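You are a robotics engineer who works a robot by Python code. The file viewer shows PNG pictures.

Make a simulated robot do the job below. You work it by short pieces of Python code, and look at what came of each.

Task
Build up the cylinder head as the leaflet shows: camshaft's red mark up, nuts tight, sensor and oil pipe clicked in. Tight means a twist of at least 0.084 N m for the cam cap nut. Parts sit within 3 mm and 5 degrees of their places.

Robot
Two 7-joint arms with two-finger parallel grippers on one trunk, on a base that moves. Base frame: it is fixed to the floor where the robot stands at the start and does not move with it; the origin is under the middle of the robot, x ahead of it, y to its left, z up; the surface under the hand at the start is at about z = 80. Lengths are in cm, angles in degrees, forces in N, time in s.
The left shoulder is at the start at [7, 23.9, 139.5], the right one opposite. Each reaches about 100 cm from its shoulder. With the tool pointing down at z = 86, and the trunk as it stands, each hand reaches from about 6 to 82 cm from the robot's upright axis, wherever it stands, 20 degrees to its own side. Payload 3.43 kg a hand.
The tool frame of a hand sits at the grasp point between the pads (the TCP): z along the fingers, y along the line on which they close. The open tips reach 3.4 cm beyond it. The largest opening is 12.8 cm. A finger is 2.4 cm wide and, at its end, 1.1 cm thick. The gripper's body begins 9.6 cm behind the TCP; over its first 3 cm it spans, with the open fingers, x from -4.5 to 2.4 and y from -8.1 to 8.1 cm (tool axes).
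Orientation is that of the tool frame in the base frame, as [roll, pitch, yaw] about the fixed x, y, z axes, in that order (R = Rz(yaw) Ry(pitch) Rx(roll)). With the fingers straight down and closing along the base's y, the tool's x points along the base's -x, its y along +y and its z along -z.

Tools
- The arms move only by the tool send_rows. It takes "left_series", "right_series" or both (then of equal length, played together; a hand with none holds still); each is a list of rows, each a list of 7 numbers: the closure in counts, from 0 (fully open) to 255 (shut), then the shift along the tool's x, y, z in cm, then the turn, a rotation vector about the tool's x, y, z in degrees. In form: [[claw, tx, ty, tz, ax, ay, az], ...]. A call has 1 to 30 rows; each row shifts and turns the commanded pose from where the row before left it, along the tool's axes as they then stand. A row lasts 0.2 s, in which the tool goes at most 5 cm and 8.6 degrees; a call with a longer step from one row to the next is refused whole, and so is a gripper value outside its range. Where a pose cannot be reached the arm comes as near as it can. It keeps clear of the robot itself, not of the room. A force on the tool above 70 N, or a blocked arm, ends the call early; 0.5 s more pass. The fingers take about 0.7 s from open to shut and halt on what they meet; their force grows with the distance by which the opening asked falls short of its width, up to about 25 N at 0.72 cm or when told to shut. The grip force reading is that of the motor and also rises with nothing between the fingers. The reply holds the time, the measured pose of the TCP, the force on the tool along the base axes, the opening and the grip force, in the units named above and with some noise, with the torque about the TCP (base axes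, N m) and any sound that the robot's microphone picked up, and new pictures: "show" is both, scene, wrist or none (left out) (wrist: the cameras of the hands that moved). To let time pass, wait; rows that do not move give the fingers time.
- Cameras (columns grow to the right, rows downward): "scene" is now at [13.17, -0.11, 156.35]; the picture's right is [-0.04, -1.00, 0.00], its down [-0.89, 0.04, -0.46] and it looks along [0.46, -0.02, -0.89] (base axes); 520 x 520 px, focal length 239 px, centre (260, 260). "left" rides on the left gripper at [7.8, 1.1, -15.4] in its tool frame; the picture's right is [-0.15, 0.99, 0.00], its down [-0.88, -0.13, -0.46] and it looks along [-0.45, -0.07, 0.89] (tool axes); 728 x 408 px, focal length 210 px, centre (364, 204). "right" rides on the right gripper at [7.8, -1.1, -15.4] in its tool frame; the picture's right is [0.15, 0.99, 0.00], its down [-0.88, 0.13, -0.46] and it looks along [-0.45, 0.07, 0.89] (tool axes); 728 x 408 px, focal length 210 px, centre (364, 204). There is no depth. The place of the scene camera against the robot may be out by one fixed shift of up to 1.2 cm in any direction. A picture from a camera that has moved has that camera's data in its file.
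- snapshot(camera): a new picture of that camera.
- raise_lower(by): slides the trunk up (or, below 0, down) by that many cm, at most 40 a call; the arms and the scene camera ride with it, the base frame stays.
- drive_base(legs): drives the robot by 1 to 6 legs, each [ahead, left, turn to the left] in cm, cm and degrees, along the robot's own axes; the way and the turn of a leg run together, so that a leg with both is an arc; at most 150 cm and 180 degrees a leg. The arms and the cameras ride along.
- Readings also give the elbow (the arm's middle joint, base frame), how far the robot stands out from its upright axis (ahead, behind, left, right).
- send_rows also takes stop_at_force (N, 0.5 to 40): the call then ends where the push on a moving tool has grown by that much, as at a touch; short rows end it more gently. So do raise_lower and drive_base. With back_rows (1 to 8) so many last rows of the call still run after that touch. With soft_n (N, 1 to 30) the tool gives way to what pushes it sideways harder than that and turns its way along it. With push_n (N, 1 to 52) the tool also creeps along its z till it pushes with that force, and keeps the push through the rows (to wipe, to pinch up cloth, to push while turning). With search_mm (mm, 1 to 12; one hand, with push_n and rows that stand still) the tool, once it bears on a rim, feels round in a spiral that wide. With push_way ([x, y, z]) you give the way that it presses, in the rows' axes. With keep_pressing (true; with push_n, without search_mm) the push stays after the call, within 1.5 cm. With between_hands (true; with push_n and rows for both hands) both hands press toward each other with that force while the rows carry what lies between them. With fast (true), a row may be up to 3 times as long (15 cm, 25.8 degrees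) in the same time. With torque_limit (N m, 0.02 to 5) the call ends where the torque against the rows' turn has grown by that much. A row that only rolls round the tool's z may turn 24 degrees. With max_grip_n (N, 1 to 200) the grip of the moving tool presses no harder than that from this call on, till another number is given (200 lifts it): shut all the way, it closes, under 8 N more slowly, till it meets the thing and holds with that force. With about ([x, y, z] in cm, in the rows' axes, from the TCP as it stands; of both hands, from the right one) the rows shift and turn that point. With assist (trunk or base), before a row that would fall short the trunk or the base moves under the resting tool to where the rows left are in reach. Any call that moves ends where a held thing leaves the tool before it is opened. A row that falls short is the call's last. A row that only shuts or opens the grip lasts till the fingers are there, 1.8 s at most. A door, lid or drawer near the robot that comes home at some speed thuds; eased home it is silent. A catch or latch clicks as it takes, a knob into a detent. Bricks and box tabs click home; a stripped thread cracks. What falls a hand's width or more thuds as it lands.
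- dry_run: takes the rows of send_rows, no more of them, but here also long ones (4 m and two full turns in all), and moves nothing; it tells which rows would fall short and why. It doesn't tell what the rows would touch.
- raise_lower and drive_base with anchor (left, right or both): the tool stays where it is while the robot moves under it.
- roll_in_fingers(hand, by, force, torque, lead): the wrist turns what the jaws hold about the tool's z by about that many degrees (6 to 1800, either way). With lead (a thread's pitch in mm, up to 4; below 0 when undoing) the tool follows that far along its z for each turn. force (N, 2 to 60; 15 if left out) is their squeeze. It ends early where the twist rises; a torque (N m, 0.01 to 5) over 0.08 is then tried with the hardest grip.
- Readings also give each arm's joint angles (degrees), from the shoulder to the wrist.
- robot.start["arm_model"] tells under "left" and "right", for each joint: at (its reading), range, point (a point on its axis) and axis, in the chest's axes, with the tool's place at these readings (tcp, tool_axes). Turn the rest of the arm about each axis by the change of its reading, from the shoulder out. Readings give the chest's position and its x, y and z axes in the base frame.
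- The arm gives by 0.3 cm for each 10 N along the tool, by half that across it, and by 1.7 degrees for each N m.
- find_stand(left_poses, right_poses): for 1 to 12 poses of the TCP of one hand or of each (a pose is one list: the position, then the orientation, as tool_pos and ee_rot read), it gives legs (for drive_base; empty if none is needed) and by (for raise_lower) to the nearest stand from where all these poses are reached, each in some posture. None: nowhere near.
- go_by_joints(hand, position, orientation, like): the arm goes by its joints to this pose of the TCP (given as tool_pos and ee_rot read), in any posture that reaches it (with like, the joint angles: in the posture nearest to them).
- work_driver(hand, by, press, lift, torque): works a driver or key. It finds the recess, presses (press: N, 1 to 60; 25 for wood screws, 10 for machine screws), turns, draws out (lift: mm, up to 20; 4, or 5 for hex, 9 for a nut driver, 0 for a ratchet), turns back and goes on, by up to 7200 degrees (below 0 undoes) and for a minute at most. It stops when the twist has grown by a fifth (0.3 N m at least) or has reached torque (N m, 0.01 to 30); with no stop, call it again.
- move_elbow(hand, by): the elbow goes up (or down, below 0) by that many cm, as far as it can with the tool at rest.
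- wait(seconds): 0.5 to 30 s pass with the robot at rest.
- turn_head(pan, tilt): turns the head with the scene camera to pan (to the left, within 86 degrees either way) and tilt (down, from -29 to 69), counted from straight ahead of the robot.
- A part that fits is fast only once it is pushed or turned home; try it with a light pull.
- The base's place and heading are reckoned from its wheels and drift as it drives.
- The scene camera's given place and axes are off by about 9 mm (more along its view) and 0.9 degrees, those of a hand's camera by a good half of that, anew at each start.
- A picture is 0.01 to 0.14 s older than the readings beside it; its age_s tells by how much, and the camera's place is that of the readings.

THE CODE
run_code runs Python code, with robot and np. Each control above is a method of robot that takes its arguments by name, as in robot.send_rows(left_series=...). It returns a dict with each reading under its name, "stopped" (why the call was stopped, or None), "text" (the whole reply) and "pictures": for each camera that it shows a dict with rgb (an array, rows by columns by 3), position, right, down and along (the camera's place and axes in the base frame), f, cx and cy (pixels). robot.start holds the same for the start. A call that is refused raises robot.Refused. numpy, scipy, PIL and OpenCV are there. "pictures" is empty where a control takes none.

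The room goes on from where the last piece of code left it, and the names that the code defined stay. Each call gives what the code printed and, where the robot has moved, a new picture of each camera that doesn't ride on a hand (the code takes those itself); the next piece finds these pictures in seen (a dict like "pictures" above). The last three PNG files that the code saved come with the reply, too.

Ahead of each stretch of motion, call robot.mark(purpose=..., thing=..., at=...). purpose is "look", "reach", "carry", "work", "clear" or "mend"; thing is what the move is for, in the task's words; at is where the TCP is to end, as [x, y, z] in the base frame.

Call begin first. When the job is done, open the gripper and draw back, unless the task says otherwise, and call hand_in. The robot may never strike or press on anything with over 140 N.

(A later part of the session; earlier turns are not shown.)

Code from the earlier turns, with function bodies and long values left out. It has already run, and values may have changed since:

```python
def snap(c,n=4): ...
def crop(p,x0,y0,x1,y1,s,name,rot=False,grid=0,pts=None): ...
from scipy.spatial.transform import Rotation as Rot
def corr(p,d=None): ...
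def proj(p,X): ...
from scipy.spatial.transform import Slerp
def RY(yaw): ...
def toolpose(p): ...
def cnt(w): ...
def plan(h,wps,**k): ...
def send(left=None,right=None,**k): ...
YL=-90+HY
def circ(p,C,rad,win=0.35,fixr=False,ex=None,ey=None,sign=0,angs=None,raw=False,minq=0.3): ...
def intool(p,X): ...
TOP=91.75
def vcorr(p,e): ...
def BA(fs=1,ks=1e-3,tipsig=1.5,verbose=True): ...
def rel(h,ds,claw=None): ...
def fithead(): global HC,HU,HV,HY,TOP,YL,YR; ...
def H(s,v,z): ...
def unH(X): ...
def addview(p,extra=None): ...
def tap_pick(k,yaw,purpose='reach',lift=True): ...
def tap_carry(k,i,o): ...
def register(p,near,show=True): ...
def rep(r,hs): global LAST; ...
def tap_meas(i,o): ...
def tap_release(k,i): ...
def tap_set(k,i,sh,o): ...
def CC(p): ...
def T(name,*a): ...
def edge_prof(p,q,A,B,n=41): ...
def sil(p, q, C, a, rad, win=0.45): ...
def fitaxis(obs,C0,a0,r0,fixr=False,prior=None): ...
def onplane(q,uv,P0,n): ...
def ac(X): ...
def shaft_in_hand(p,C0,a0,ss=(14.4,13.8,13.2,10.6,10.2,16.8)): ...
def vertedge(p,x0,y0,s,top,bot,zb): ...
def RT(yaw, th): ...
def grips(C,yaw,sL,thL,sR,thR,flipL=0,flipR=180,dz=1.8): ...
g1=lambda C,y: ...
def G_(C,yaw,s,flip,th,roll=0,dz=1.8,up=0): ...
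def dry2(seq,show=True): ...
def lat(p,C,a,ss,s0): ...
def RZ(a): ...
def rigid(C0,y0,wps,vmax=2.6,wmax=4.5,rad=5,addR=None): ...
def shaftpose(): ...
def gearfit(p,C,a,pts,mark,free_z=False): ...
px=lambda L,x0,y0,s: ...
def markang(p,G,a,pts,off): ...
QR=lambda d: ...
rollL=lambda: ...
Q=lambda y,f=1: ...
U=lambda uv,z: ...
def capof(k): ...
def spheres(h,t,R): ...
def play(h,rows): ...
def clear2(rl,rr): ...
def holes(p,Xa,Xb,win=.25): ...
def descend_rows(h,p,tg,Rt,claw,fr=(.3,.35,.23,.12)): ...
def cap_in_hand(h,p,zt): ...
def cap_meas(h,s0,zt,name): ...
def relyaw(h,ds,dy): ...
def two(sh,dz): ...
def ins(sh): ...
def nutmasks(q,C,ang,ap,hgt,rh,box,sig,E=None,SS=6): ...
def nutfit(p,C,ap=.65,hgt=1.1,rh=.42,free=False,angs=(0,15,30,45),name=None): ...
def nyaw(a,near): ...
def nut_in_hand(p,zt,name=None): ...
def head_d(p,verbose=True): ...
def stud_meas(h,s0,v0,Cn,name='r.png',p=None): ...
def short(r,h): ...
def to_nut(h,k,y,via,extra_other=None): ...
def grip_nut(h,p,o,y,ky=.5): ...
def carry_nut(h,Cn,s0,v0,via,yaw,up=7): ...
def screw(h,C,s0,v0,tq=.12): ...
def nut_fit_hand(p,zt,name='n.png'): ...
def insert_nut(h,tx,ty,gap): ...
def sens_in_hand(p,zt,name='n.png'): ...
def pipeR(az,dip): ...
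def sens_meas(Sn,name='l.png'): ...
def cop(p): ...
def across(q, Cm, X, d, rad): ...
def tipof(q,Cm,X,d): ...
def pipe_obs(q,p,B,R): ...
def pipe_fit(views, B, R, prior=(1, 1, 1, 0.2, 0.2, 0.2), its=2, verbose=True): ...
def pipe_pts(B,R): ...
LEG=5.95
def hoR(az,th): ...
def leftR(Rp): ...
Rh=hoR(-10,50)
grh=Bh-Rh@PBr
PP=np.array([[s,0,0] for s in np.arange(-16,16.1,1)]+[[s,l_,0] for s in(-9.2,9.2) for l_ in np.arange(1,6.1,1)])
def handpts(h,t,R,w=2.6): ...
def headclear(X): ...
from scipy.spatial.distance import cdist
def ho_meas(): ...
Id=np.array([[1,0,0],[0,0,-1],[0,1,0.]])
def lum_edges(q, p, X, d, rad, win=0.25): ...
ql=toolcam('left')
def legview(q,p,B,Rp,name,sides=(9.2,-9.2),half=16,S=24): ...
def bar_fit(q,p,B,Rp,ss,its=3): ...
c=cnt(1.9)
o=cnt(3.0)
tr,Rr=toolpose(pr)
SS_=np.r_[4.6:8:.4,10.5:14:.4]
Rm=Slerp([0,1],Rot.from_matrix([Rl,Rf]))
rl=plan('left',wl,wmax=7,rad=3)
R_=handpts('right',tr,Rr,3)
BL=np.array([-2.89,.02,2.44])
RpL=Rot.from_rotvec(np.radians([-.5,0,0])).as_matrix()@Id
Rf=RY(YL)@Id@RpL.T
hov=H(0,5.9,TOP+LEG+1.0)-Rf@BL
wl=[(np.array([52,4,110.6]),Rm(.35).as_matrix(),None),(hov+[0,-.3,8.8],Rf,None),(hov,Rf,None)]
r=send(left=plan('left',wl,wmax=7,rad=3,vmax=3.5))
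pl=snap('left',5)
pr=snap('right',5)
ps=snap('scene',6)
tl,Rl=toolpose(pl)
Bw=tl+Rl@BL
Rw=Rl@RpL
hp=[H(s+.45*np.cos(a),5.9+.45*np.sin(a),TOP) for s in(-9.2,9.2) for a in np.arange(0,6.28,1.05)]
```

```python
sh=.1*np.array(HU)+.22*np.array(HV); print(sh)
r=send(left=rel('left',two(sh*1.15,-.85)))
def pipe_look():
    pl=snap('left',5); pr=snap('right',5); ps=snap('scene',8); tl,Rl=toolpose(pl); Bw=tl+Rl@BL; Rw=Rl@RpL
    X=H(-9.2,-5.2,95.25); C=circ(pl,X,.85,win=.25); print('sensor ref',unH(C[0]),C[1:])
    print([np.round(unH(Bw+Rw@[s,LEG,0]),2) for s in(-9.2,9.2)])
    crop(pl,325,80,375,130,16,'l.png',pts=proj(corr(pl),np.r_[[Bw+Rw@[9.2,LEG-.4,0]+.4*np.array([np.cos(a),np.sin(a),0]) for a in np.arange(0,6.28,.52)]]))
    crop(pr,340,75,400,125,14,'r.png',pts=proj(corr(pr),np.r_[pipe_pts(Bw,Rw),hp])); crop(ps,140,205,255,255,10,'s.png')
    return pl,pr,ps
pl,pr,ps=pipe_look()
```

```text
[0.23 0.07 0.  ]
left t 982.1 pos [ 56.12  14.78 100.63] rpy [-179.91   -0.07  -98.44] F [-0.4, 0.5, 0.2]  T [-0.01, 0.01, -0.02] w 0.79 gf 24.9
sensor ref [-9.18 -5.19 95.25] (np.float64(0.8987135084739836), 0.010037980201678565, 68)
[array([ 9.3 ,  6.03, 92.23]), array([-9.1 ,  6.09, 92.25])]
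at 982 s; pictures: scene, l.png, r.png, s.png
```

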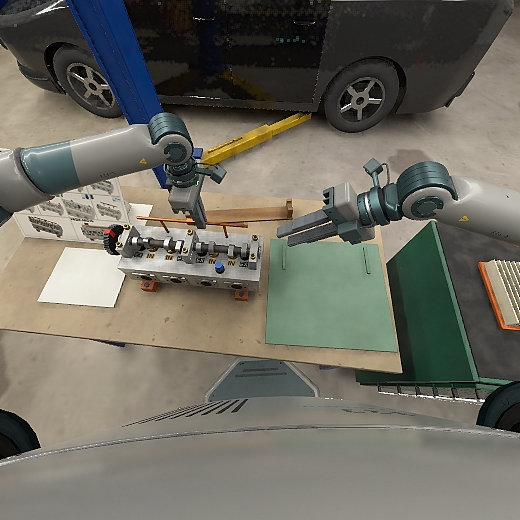

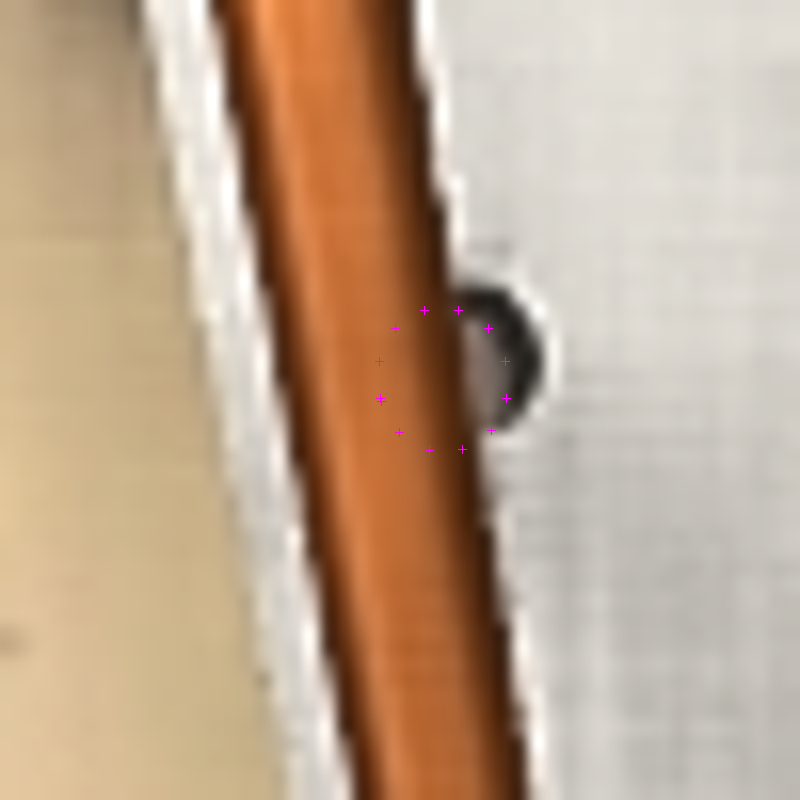

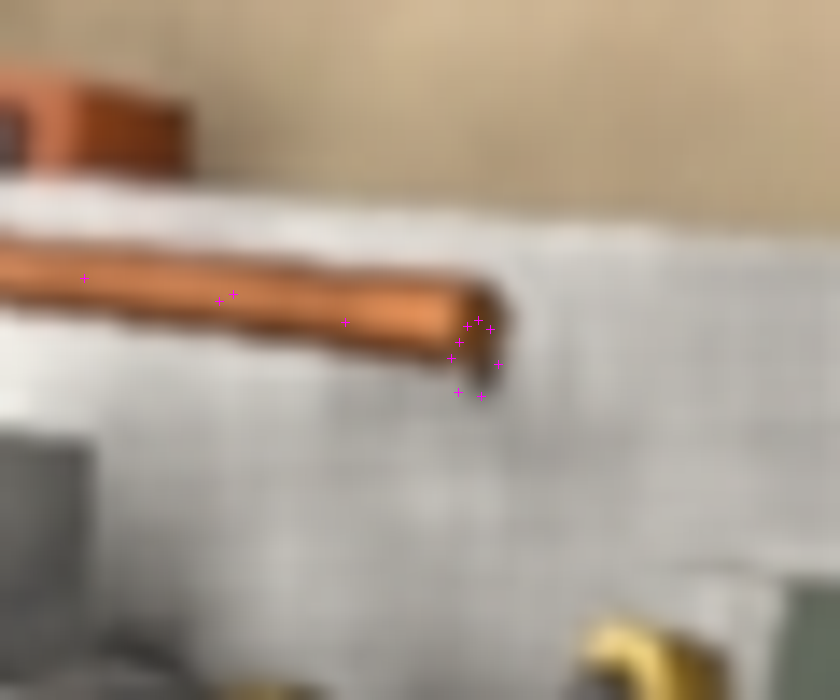

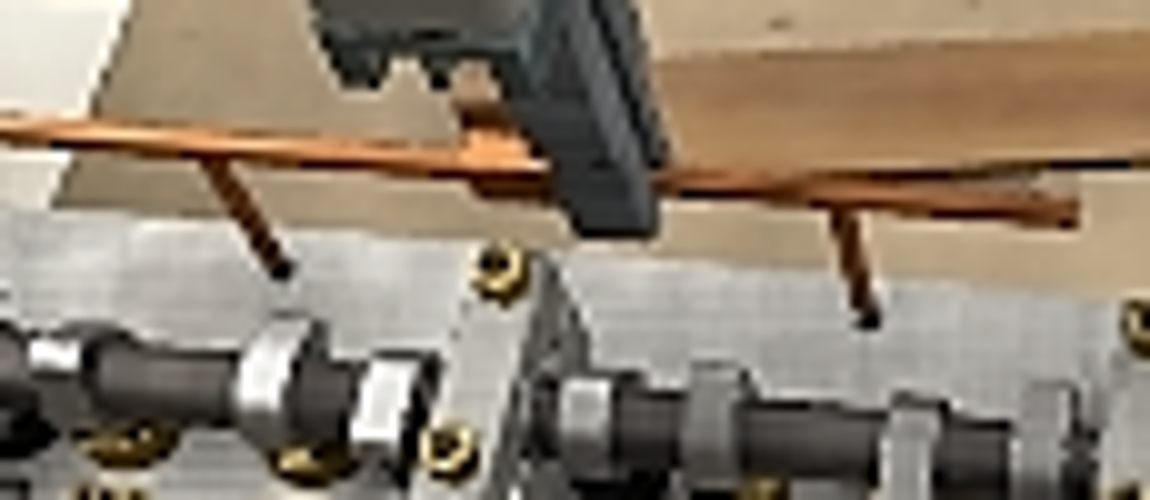

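```python
sh=-.09*np.array(HU)-.14*np.array(HV)
r=send(left=rel('left',[(sh[0],sh[1],-.02),(0,0,-.1)]+[(0,0,-.17)]*11),stop_at_force=6)
pl,pr,ps=pipe_look()
```

```text
left t 985.7 pos [55.77 14.75 99.03] rpy [-179.88    0.12  -98.5 ] F [-0.4, 0.3, -0.4]  T [0.01, 0.0, 0.05] w 0.79 gf 25.4
  stopped: stopped in row 13 (left hand): the force on the tool changed by as much as was asked; the commanded pose now lies on the row's line, as far along as the tool got ['heard: snap', "stopped in row 13 (left hand): the force on the tool changed by as much as was asked; the commanded pose now lies on the row's line, as far along as the tool got"]
sensor ref [-9.14 -5.45 95.25] (np.float64(0.9045645850372727), 0.007356110138852845, 68)
[array([ 9.24,  5.7 , 90.66]), array([-9.16,  5.74, 90.63])]
at 986 s; pictures: scene, l.png, r.png, s.png
```

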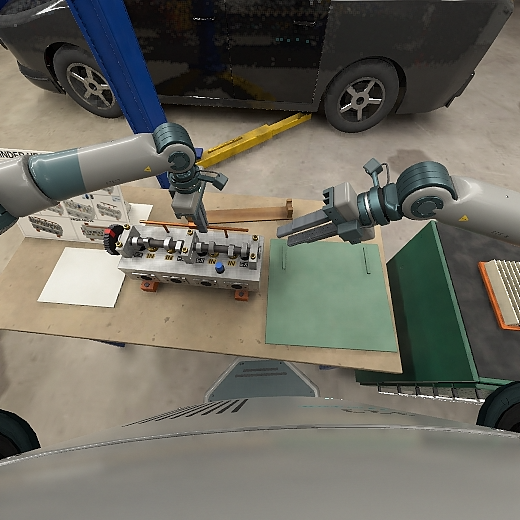

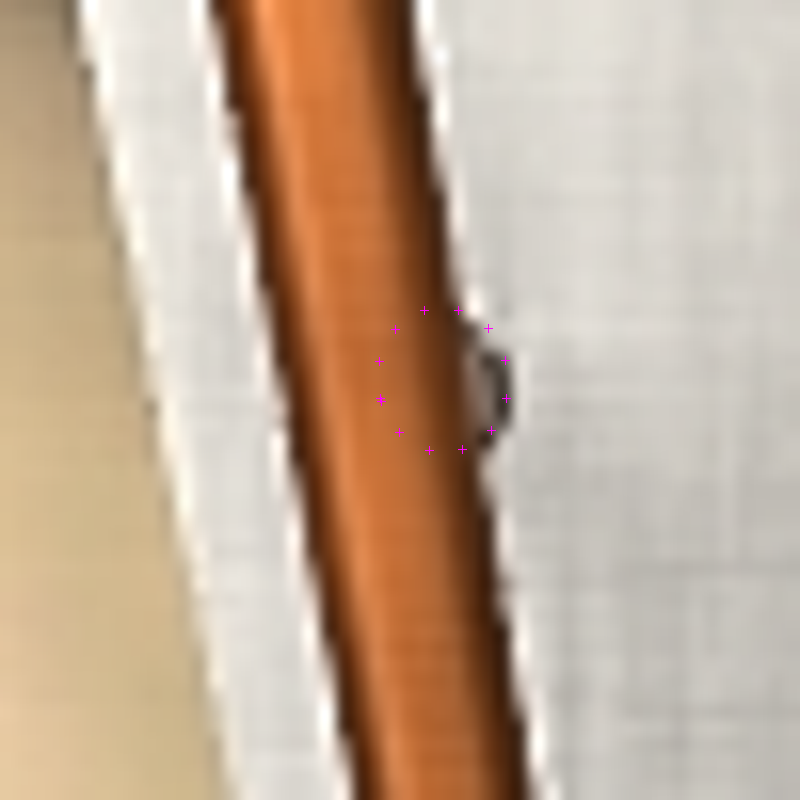

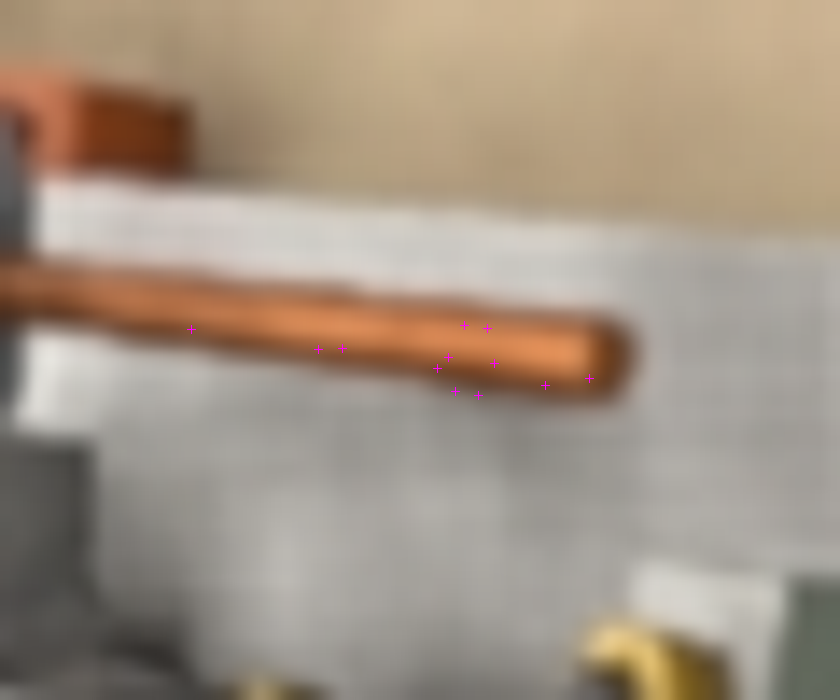

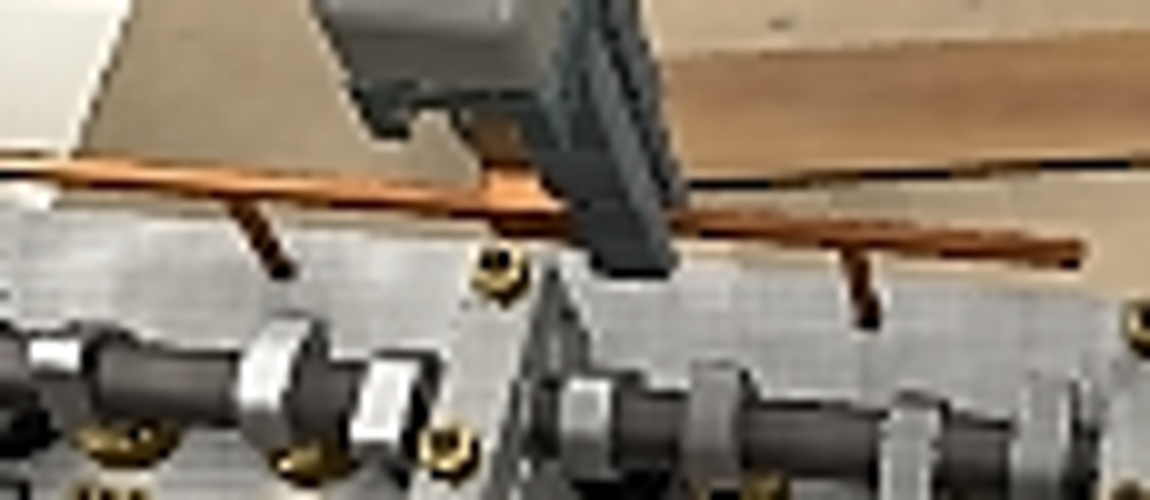

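```python
robot.mark(purpose='work',thing='oil pipe',at=[55.9,14.7,98.9])
r=send(left=rel('left',[(0,0,-.13)]*6+[(0,0,0)]*2),stop_at_force=16)
pl,pr,ps=pipe_look()
```

```text
left t 988.0 pos [55.94 14.55 98.97] rpy [179.84   0.03 -98.47] F [-2.5, -0.5, -0.2] [-3.1, 1.99, 15.48] T [0.03, 0.04, -0.03] w 0.79 gf 24.7
  stopped: stopped in row 8 (left hand): the force on the tool changed by as much as was asked; the commanded pose now lies on the row's line, as far along as the tool got ["stopped in row 8 (left hand): the force on the tool changed by as much as was asked; the commanded pose now lies on the row's line, as far along as the tool got"]
sensor ref [-9.33 -5.24 95.25] (np.float64(0.903241683703615), 0.008884864014083005, 66)
[array([ 9.05,  5.85, 90.59]), array([-9.35,  5.9 , 90.58])]
at 988 s; pictures: scene, l.png, r.png, s.png
```

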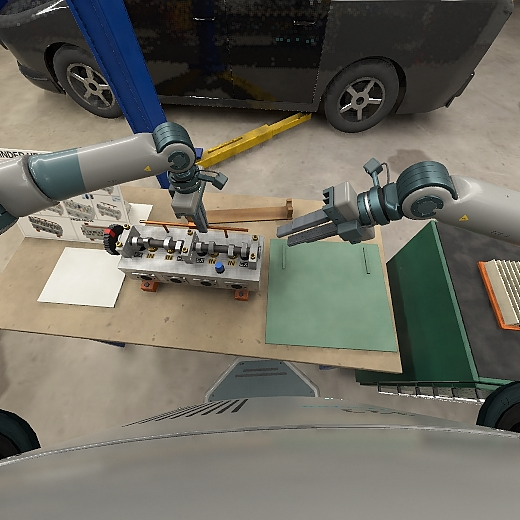

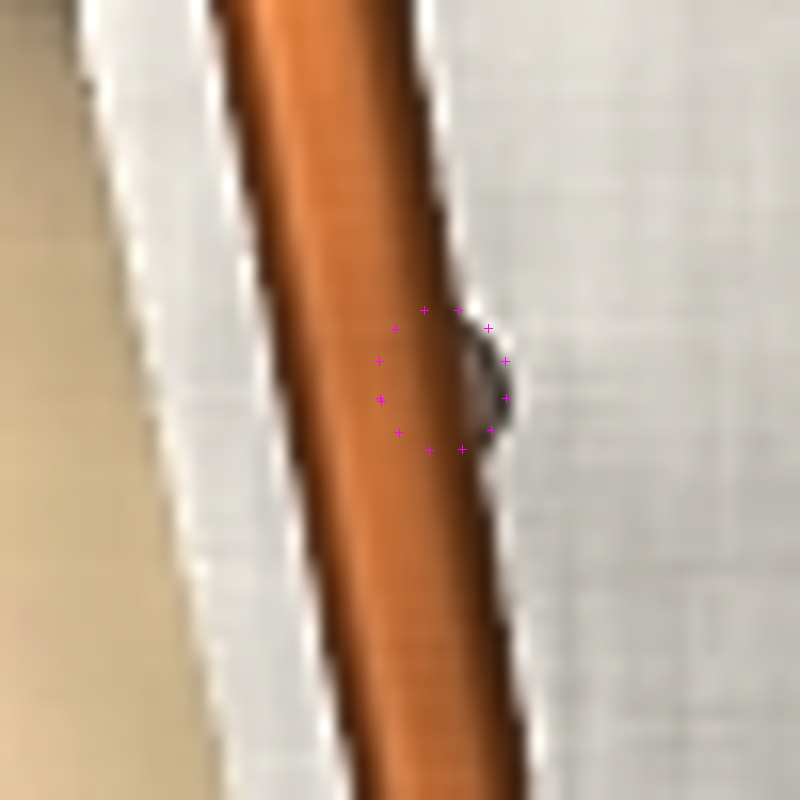

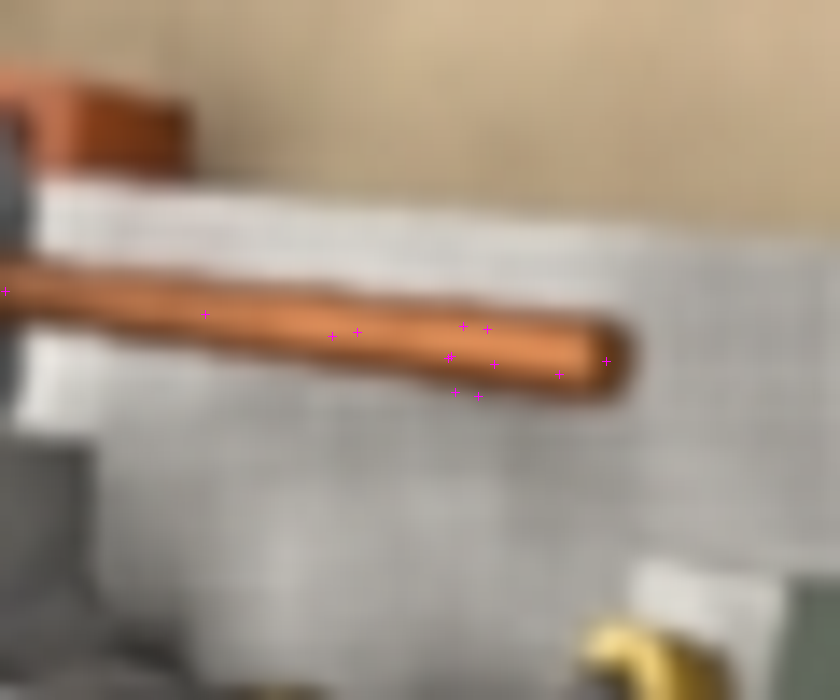

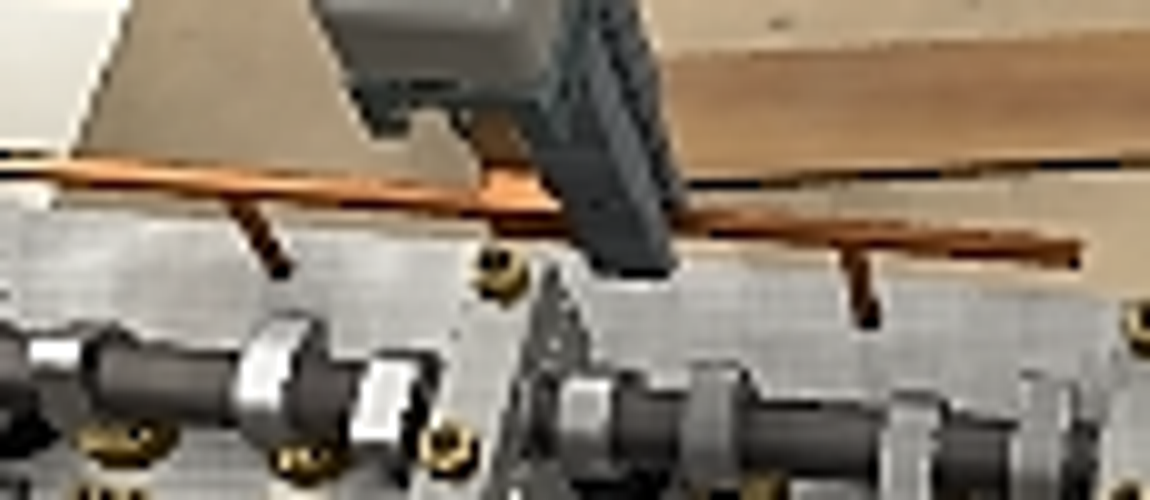

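```python
r=send(left=rel('left',[(-.02,0,.1),(0,0,.1),(0,0,0),(0,0,0),(0,0,0)]))
pl,pr,ps=pipe_look()
```

```text
left t 989.0 pos [55.93 14.55 98.97] rpy [179.84   0.04 -98.47] F [-2.1, 1.3, -2.8] [-2.85, 0.5, -1.76] T [-0.02, 0.09, 0.0] w 0.79 gf 24.9
sensor ref [-9.33 -5.25 95.25] (np.float64(0.903673407862765), 0.0071503165822030534, 69)
[array([ 9.05,  5.84, 90.59]), array([-9.35,  5.89, 90.58])]
at 989 s; pictures: scene, l.png, r.png, s.png
```

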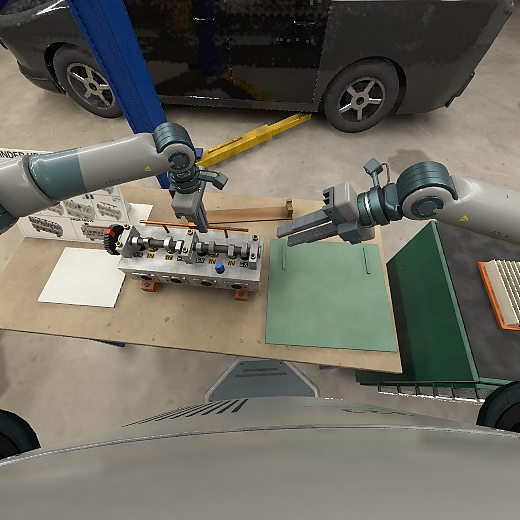

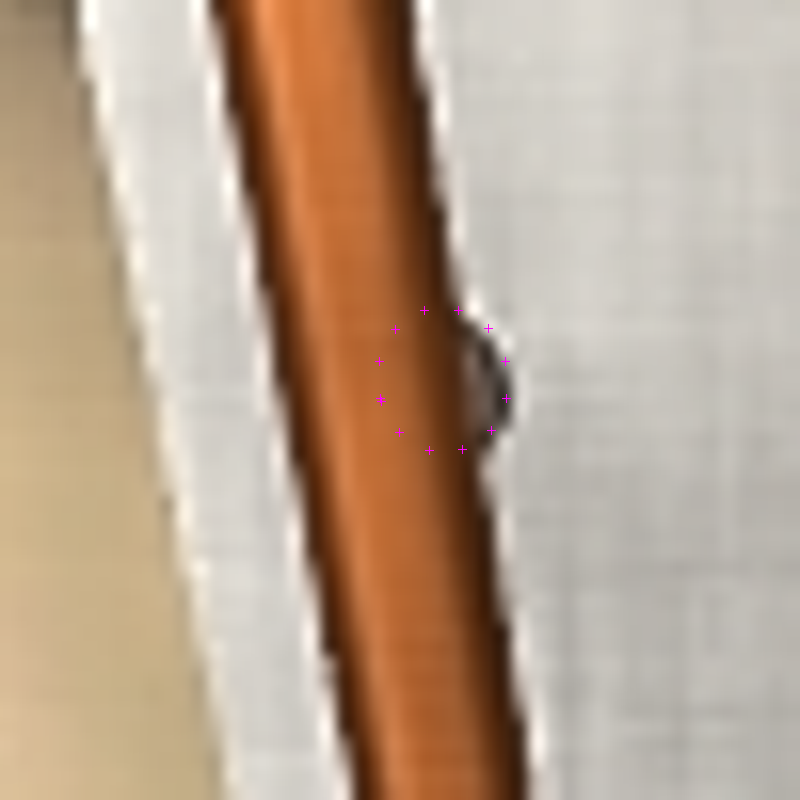

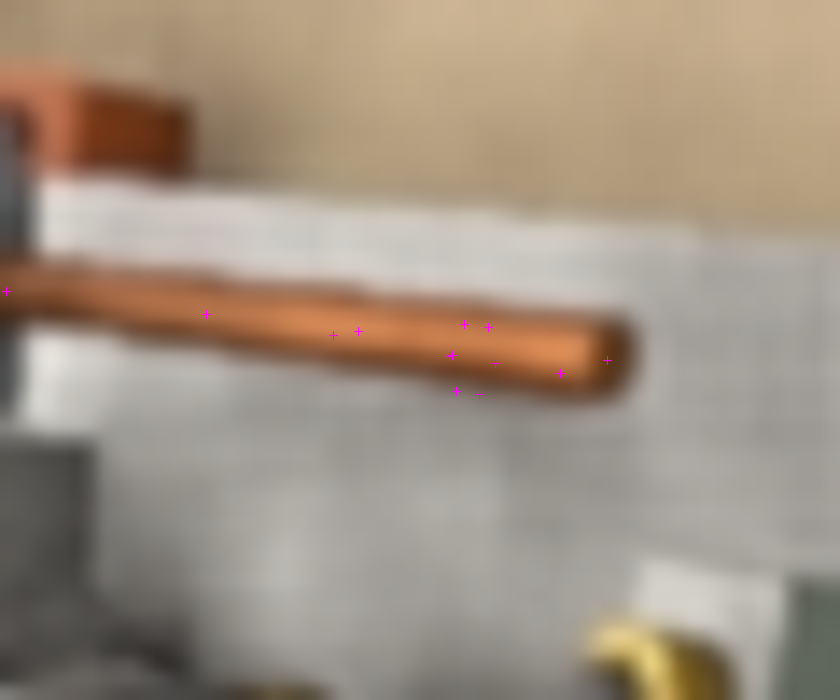

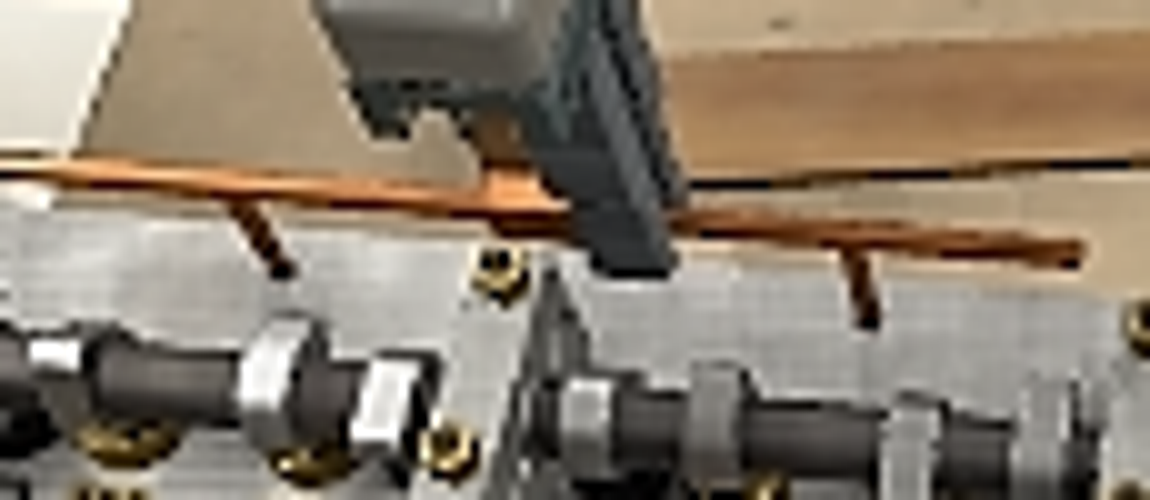

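```python
r=send(left=rel('left',[(-.06,0,.14),(0,0,0),(0,0,0),(0,0,0)]))
pl,pr,ps=pipe_look()
```

```text
left t 990.1 pos [55.9  14.85 99.22] rpy [-179.8    -0.07  -98.48] F [0.4, -0.9, -0.5] [-0.51, -0.51, -2.79] T [-0.05, 0.04, 0.02] w 0.79 gf 24.8
  stopped: None ['heard: pop']
sensor ref [-9.09 -5.29 95.25] (np.float64(0.9005136687113711), 0.009204988159342786, 68)
[array([ 9.33,  5.82, 90.82]), array([-9.07,  5.87, 90.84])]
at 990 s; pictures: scene, l.png, r.png, s.png
```

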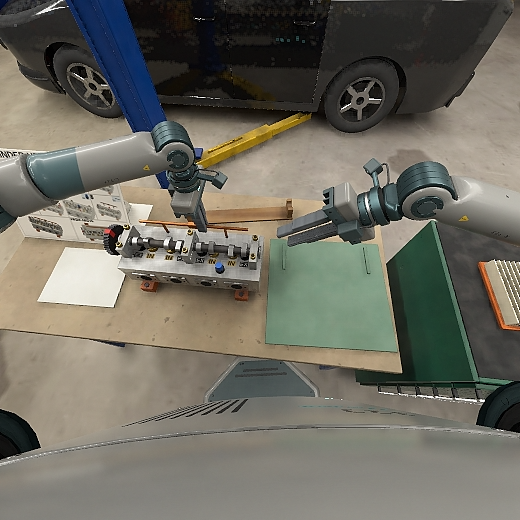

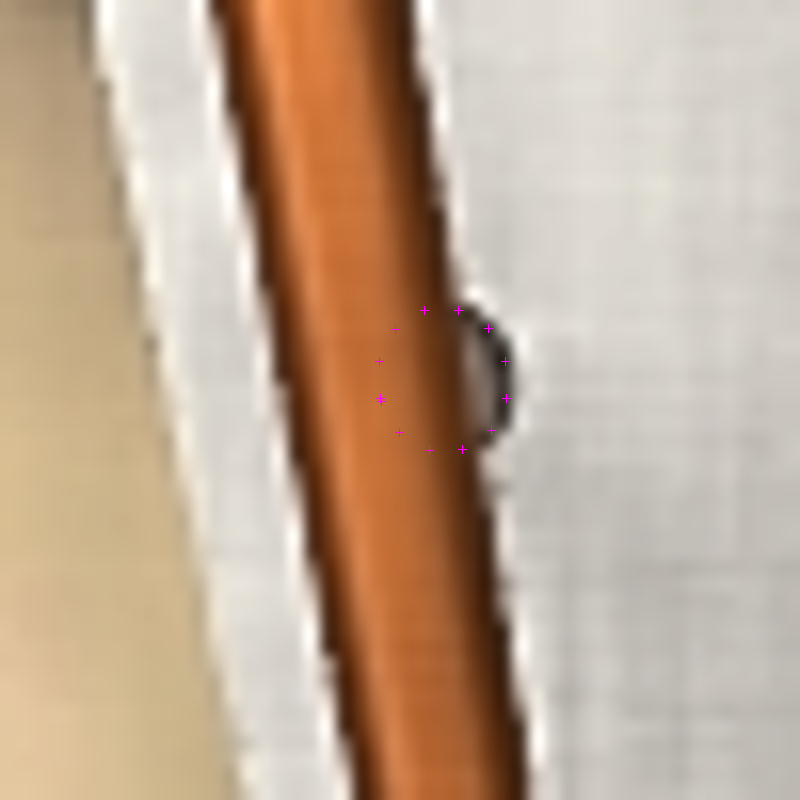

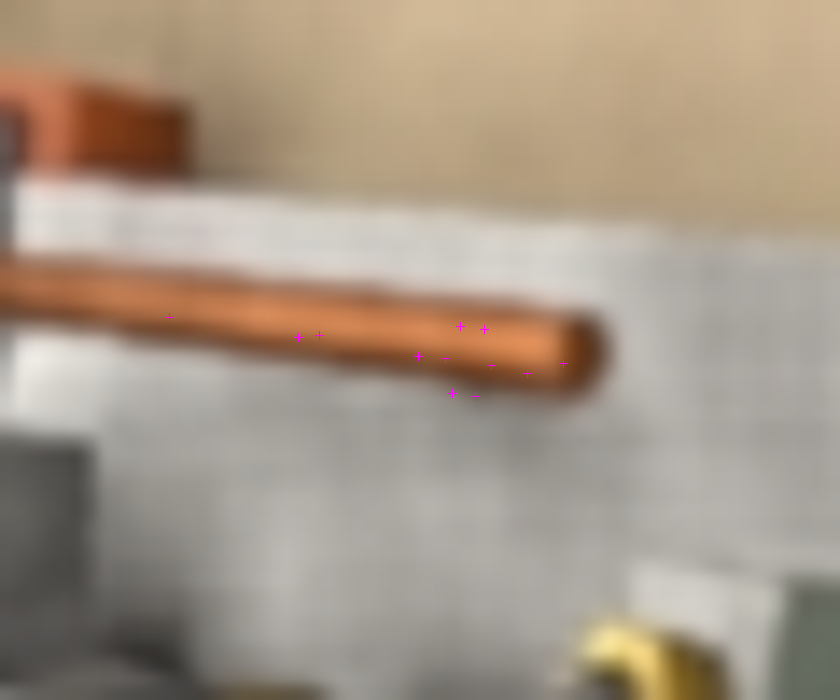

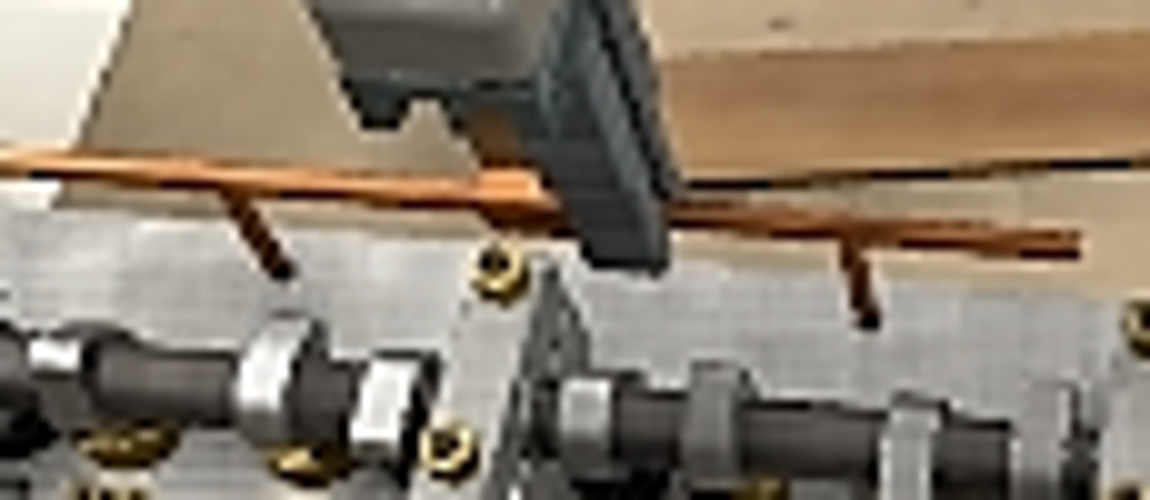

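```python
robot.mark(purpose='mend',thing='oil pipe',at=[55.9,14.75,100.55])
r=send(left=rel('left',[(0,0,.5),(0,0,.6),(0,0,.25)]))
pl,pr,ps=pipe_look()
```

```text
left t 991.1 pos [ 55.72  14.69 100.51] rpy [-179.92   -0.02  -98.44] F [-0.6, 0.1, -0.4]  T [-0.04, 0.01, -0.02] w 0.79 gf 24.9
sensor ref [-9.23 -5.42 95.25] (np.float64(0.901108825123714), 0.009428174125612254, 66)
[array([ 9.15,  5.65, 92.12]), array([-9.25,  5.71, 92.12])]
at 991 s; pictures: scene, l.png, r.png, s.png
```

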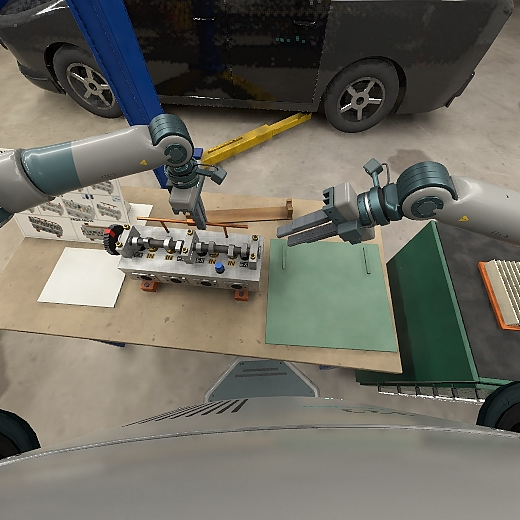

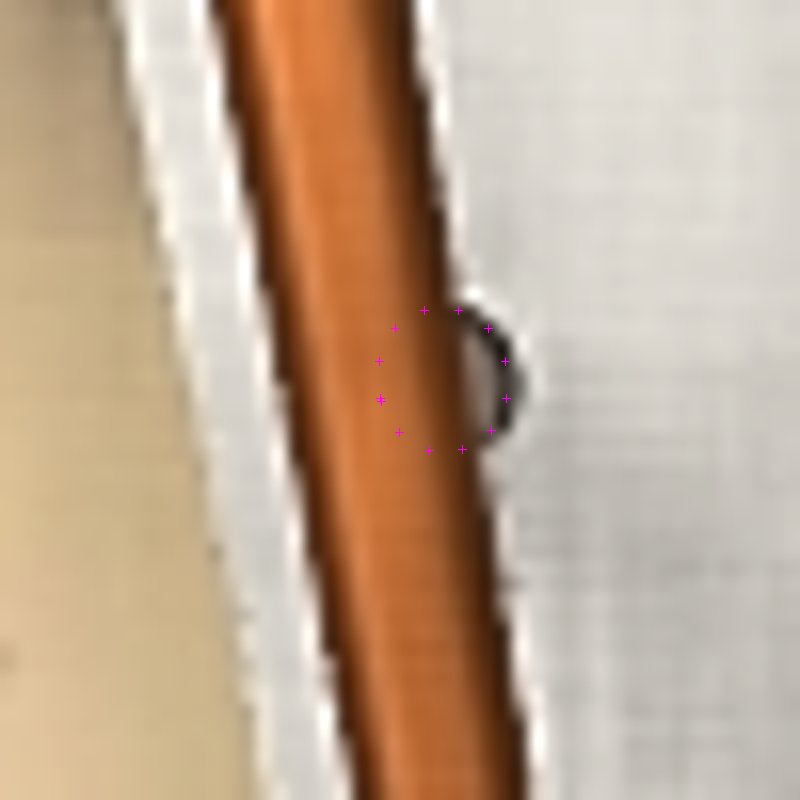

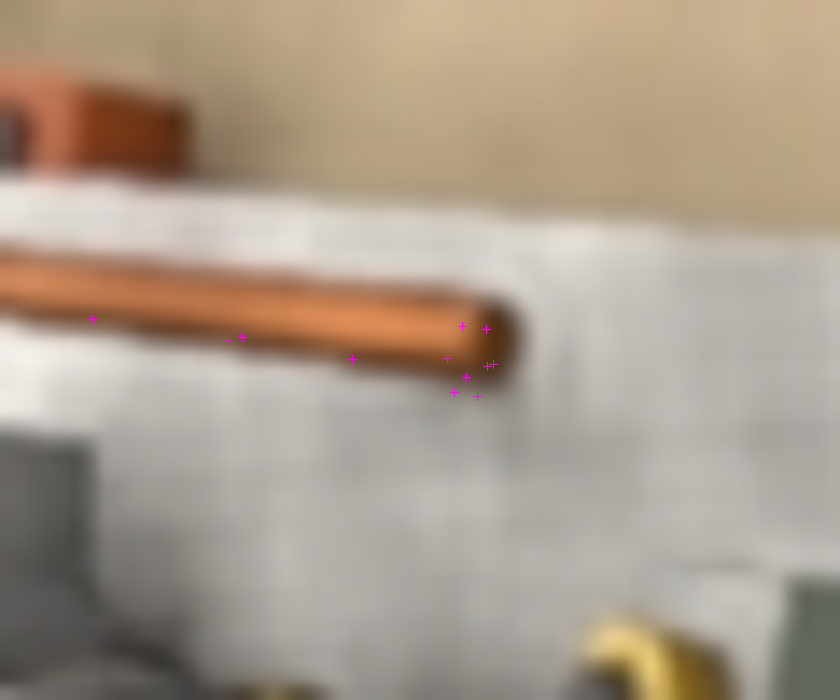

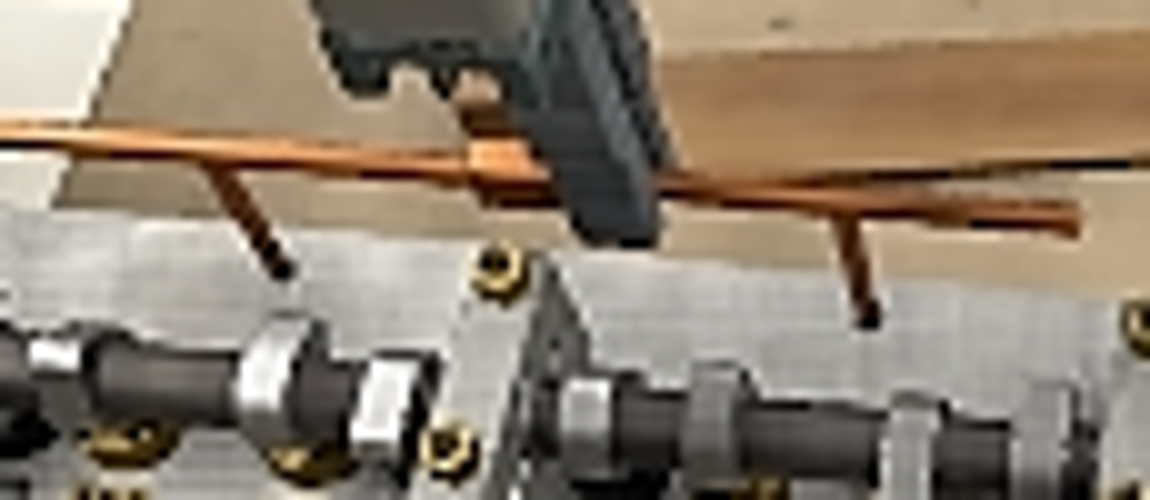

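```python
robot.mark(purpose='work',thing='oil pipe',at=[55.9,14.7,98.95])
r=send(left=rel('left',[(-.02,0,-.25)]+[(0,0,-.25)]*4+[(0,0,-.15)]*9),stop_at_force=14)
pl,pr,ps=pipe_look()
```

```text
left t 994.4 pos [55.9  14.66 98.91] rpy [-179.95    0.04  -98.5 ] F [-1.1, -1.2, -0.6]  T [-0.01, 0.05, -0.04] w 0.79 gf 25.0
  stopped: stopped in row 14 (left hand): the force on the tool changed by as much as was asked; the commanded pose now lies on the row's line, as far along as the tool got ['heard: snap', "stopped in row 14 (left hand): the force on the tool changed by as much as was asked; the commanded pose now lies on the row's line, as far along as the tool got"]
sensor ref [-9.22 -5.25 95.25] (np.float64(0.9001428156447571), 0.007715733916209333, 68)
[array([ 9.16,  5.83, 90.53]), array([-9.24,  5.87, 90.51])]
at 994 s; pictures: scene, l.png, r.png, s.png
```

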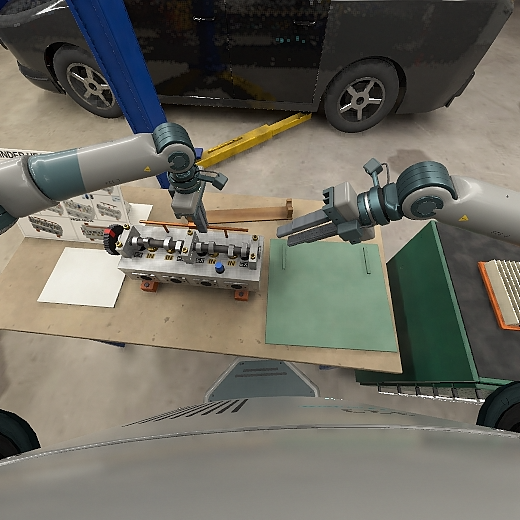

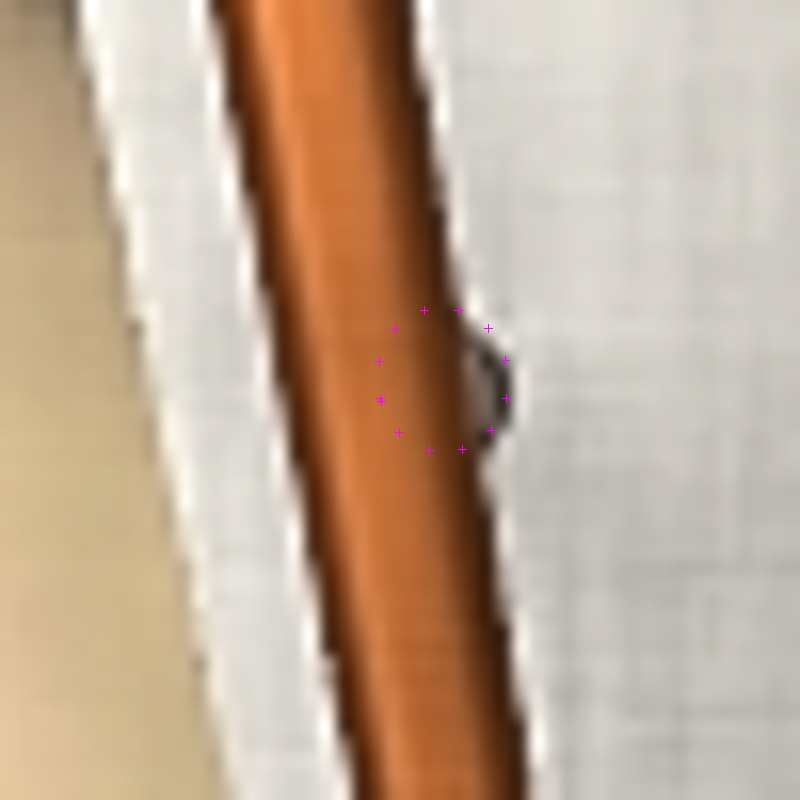

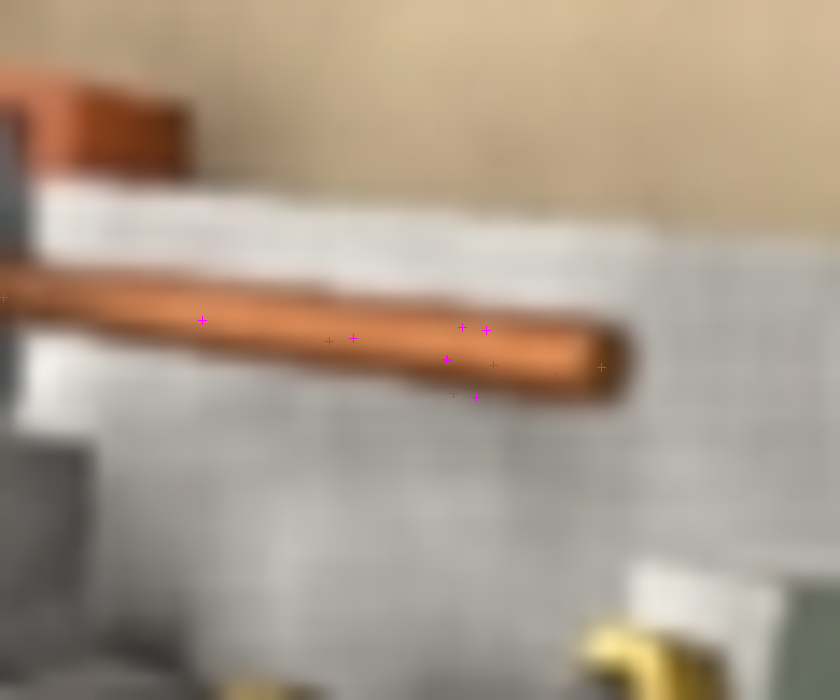

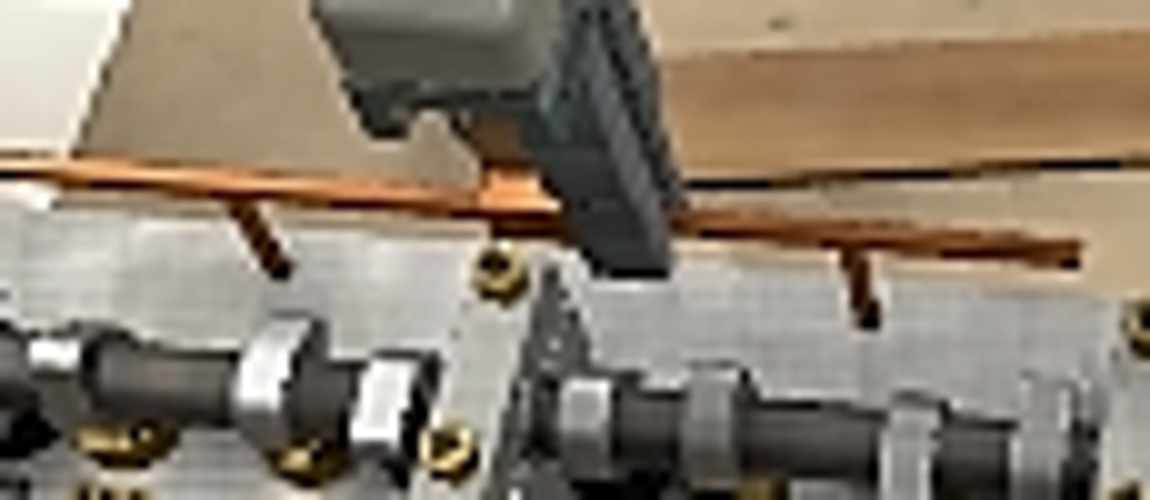

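```python
r=send(left=rel('left',[(-.01,-.01,.14),(0,0,0),(0,0,0),(0,0,0),(0,0,0)]))
pl,pr,ps=pipe_look()
```

```text
left t 995.4 pos [55.9  14.65 98.91] rpy [-179.94    0.05  -98.49] F [-1.1, 0.5, -2.7] [-0.39, 0.11, -2.9] T [0.0, 0.04, 0.0] w 0.79 gf 24.8
sensor ref [-9.23 -5.25 95.25] (np.float64(0.8996156926556116), 0.00802981136493952, 69)
[array([ 9.15,  5.83, 90.53]), array([-9.25,  5.87, 90.51])]
at 995 s; pictures: scene, l.png, r.png, s.png
```

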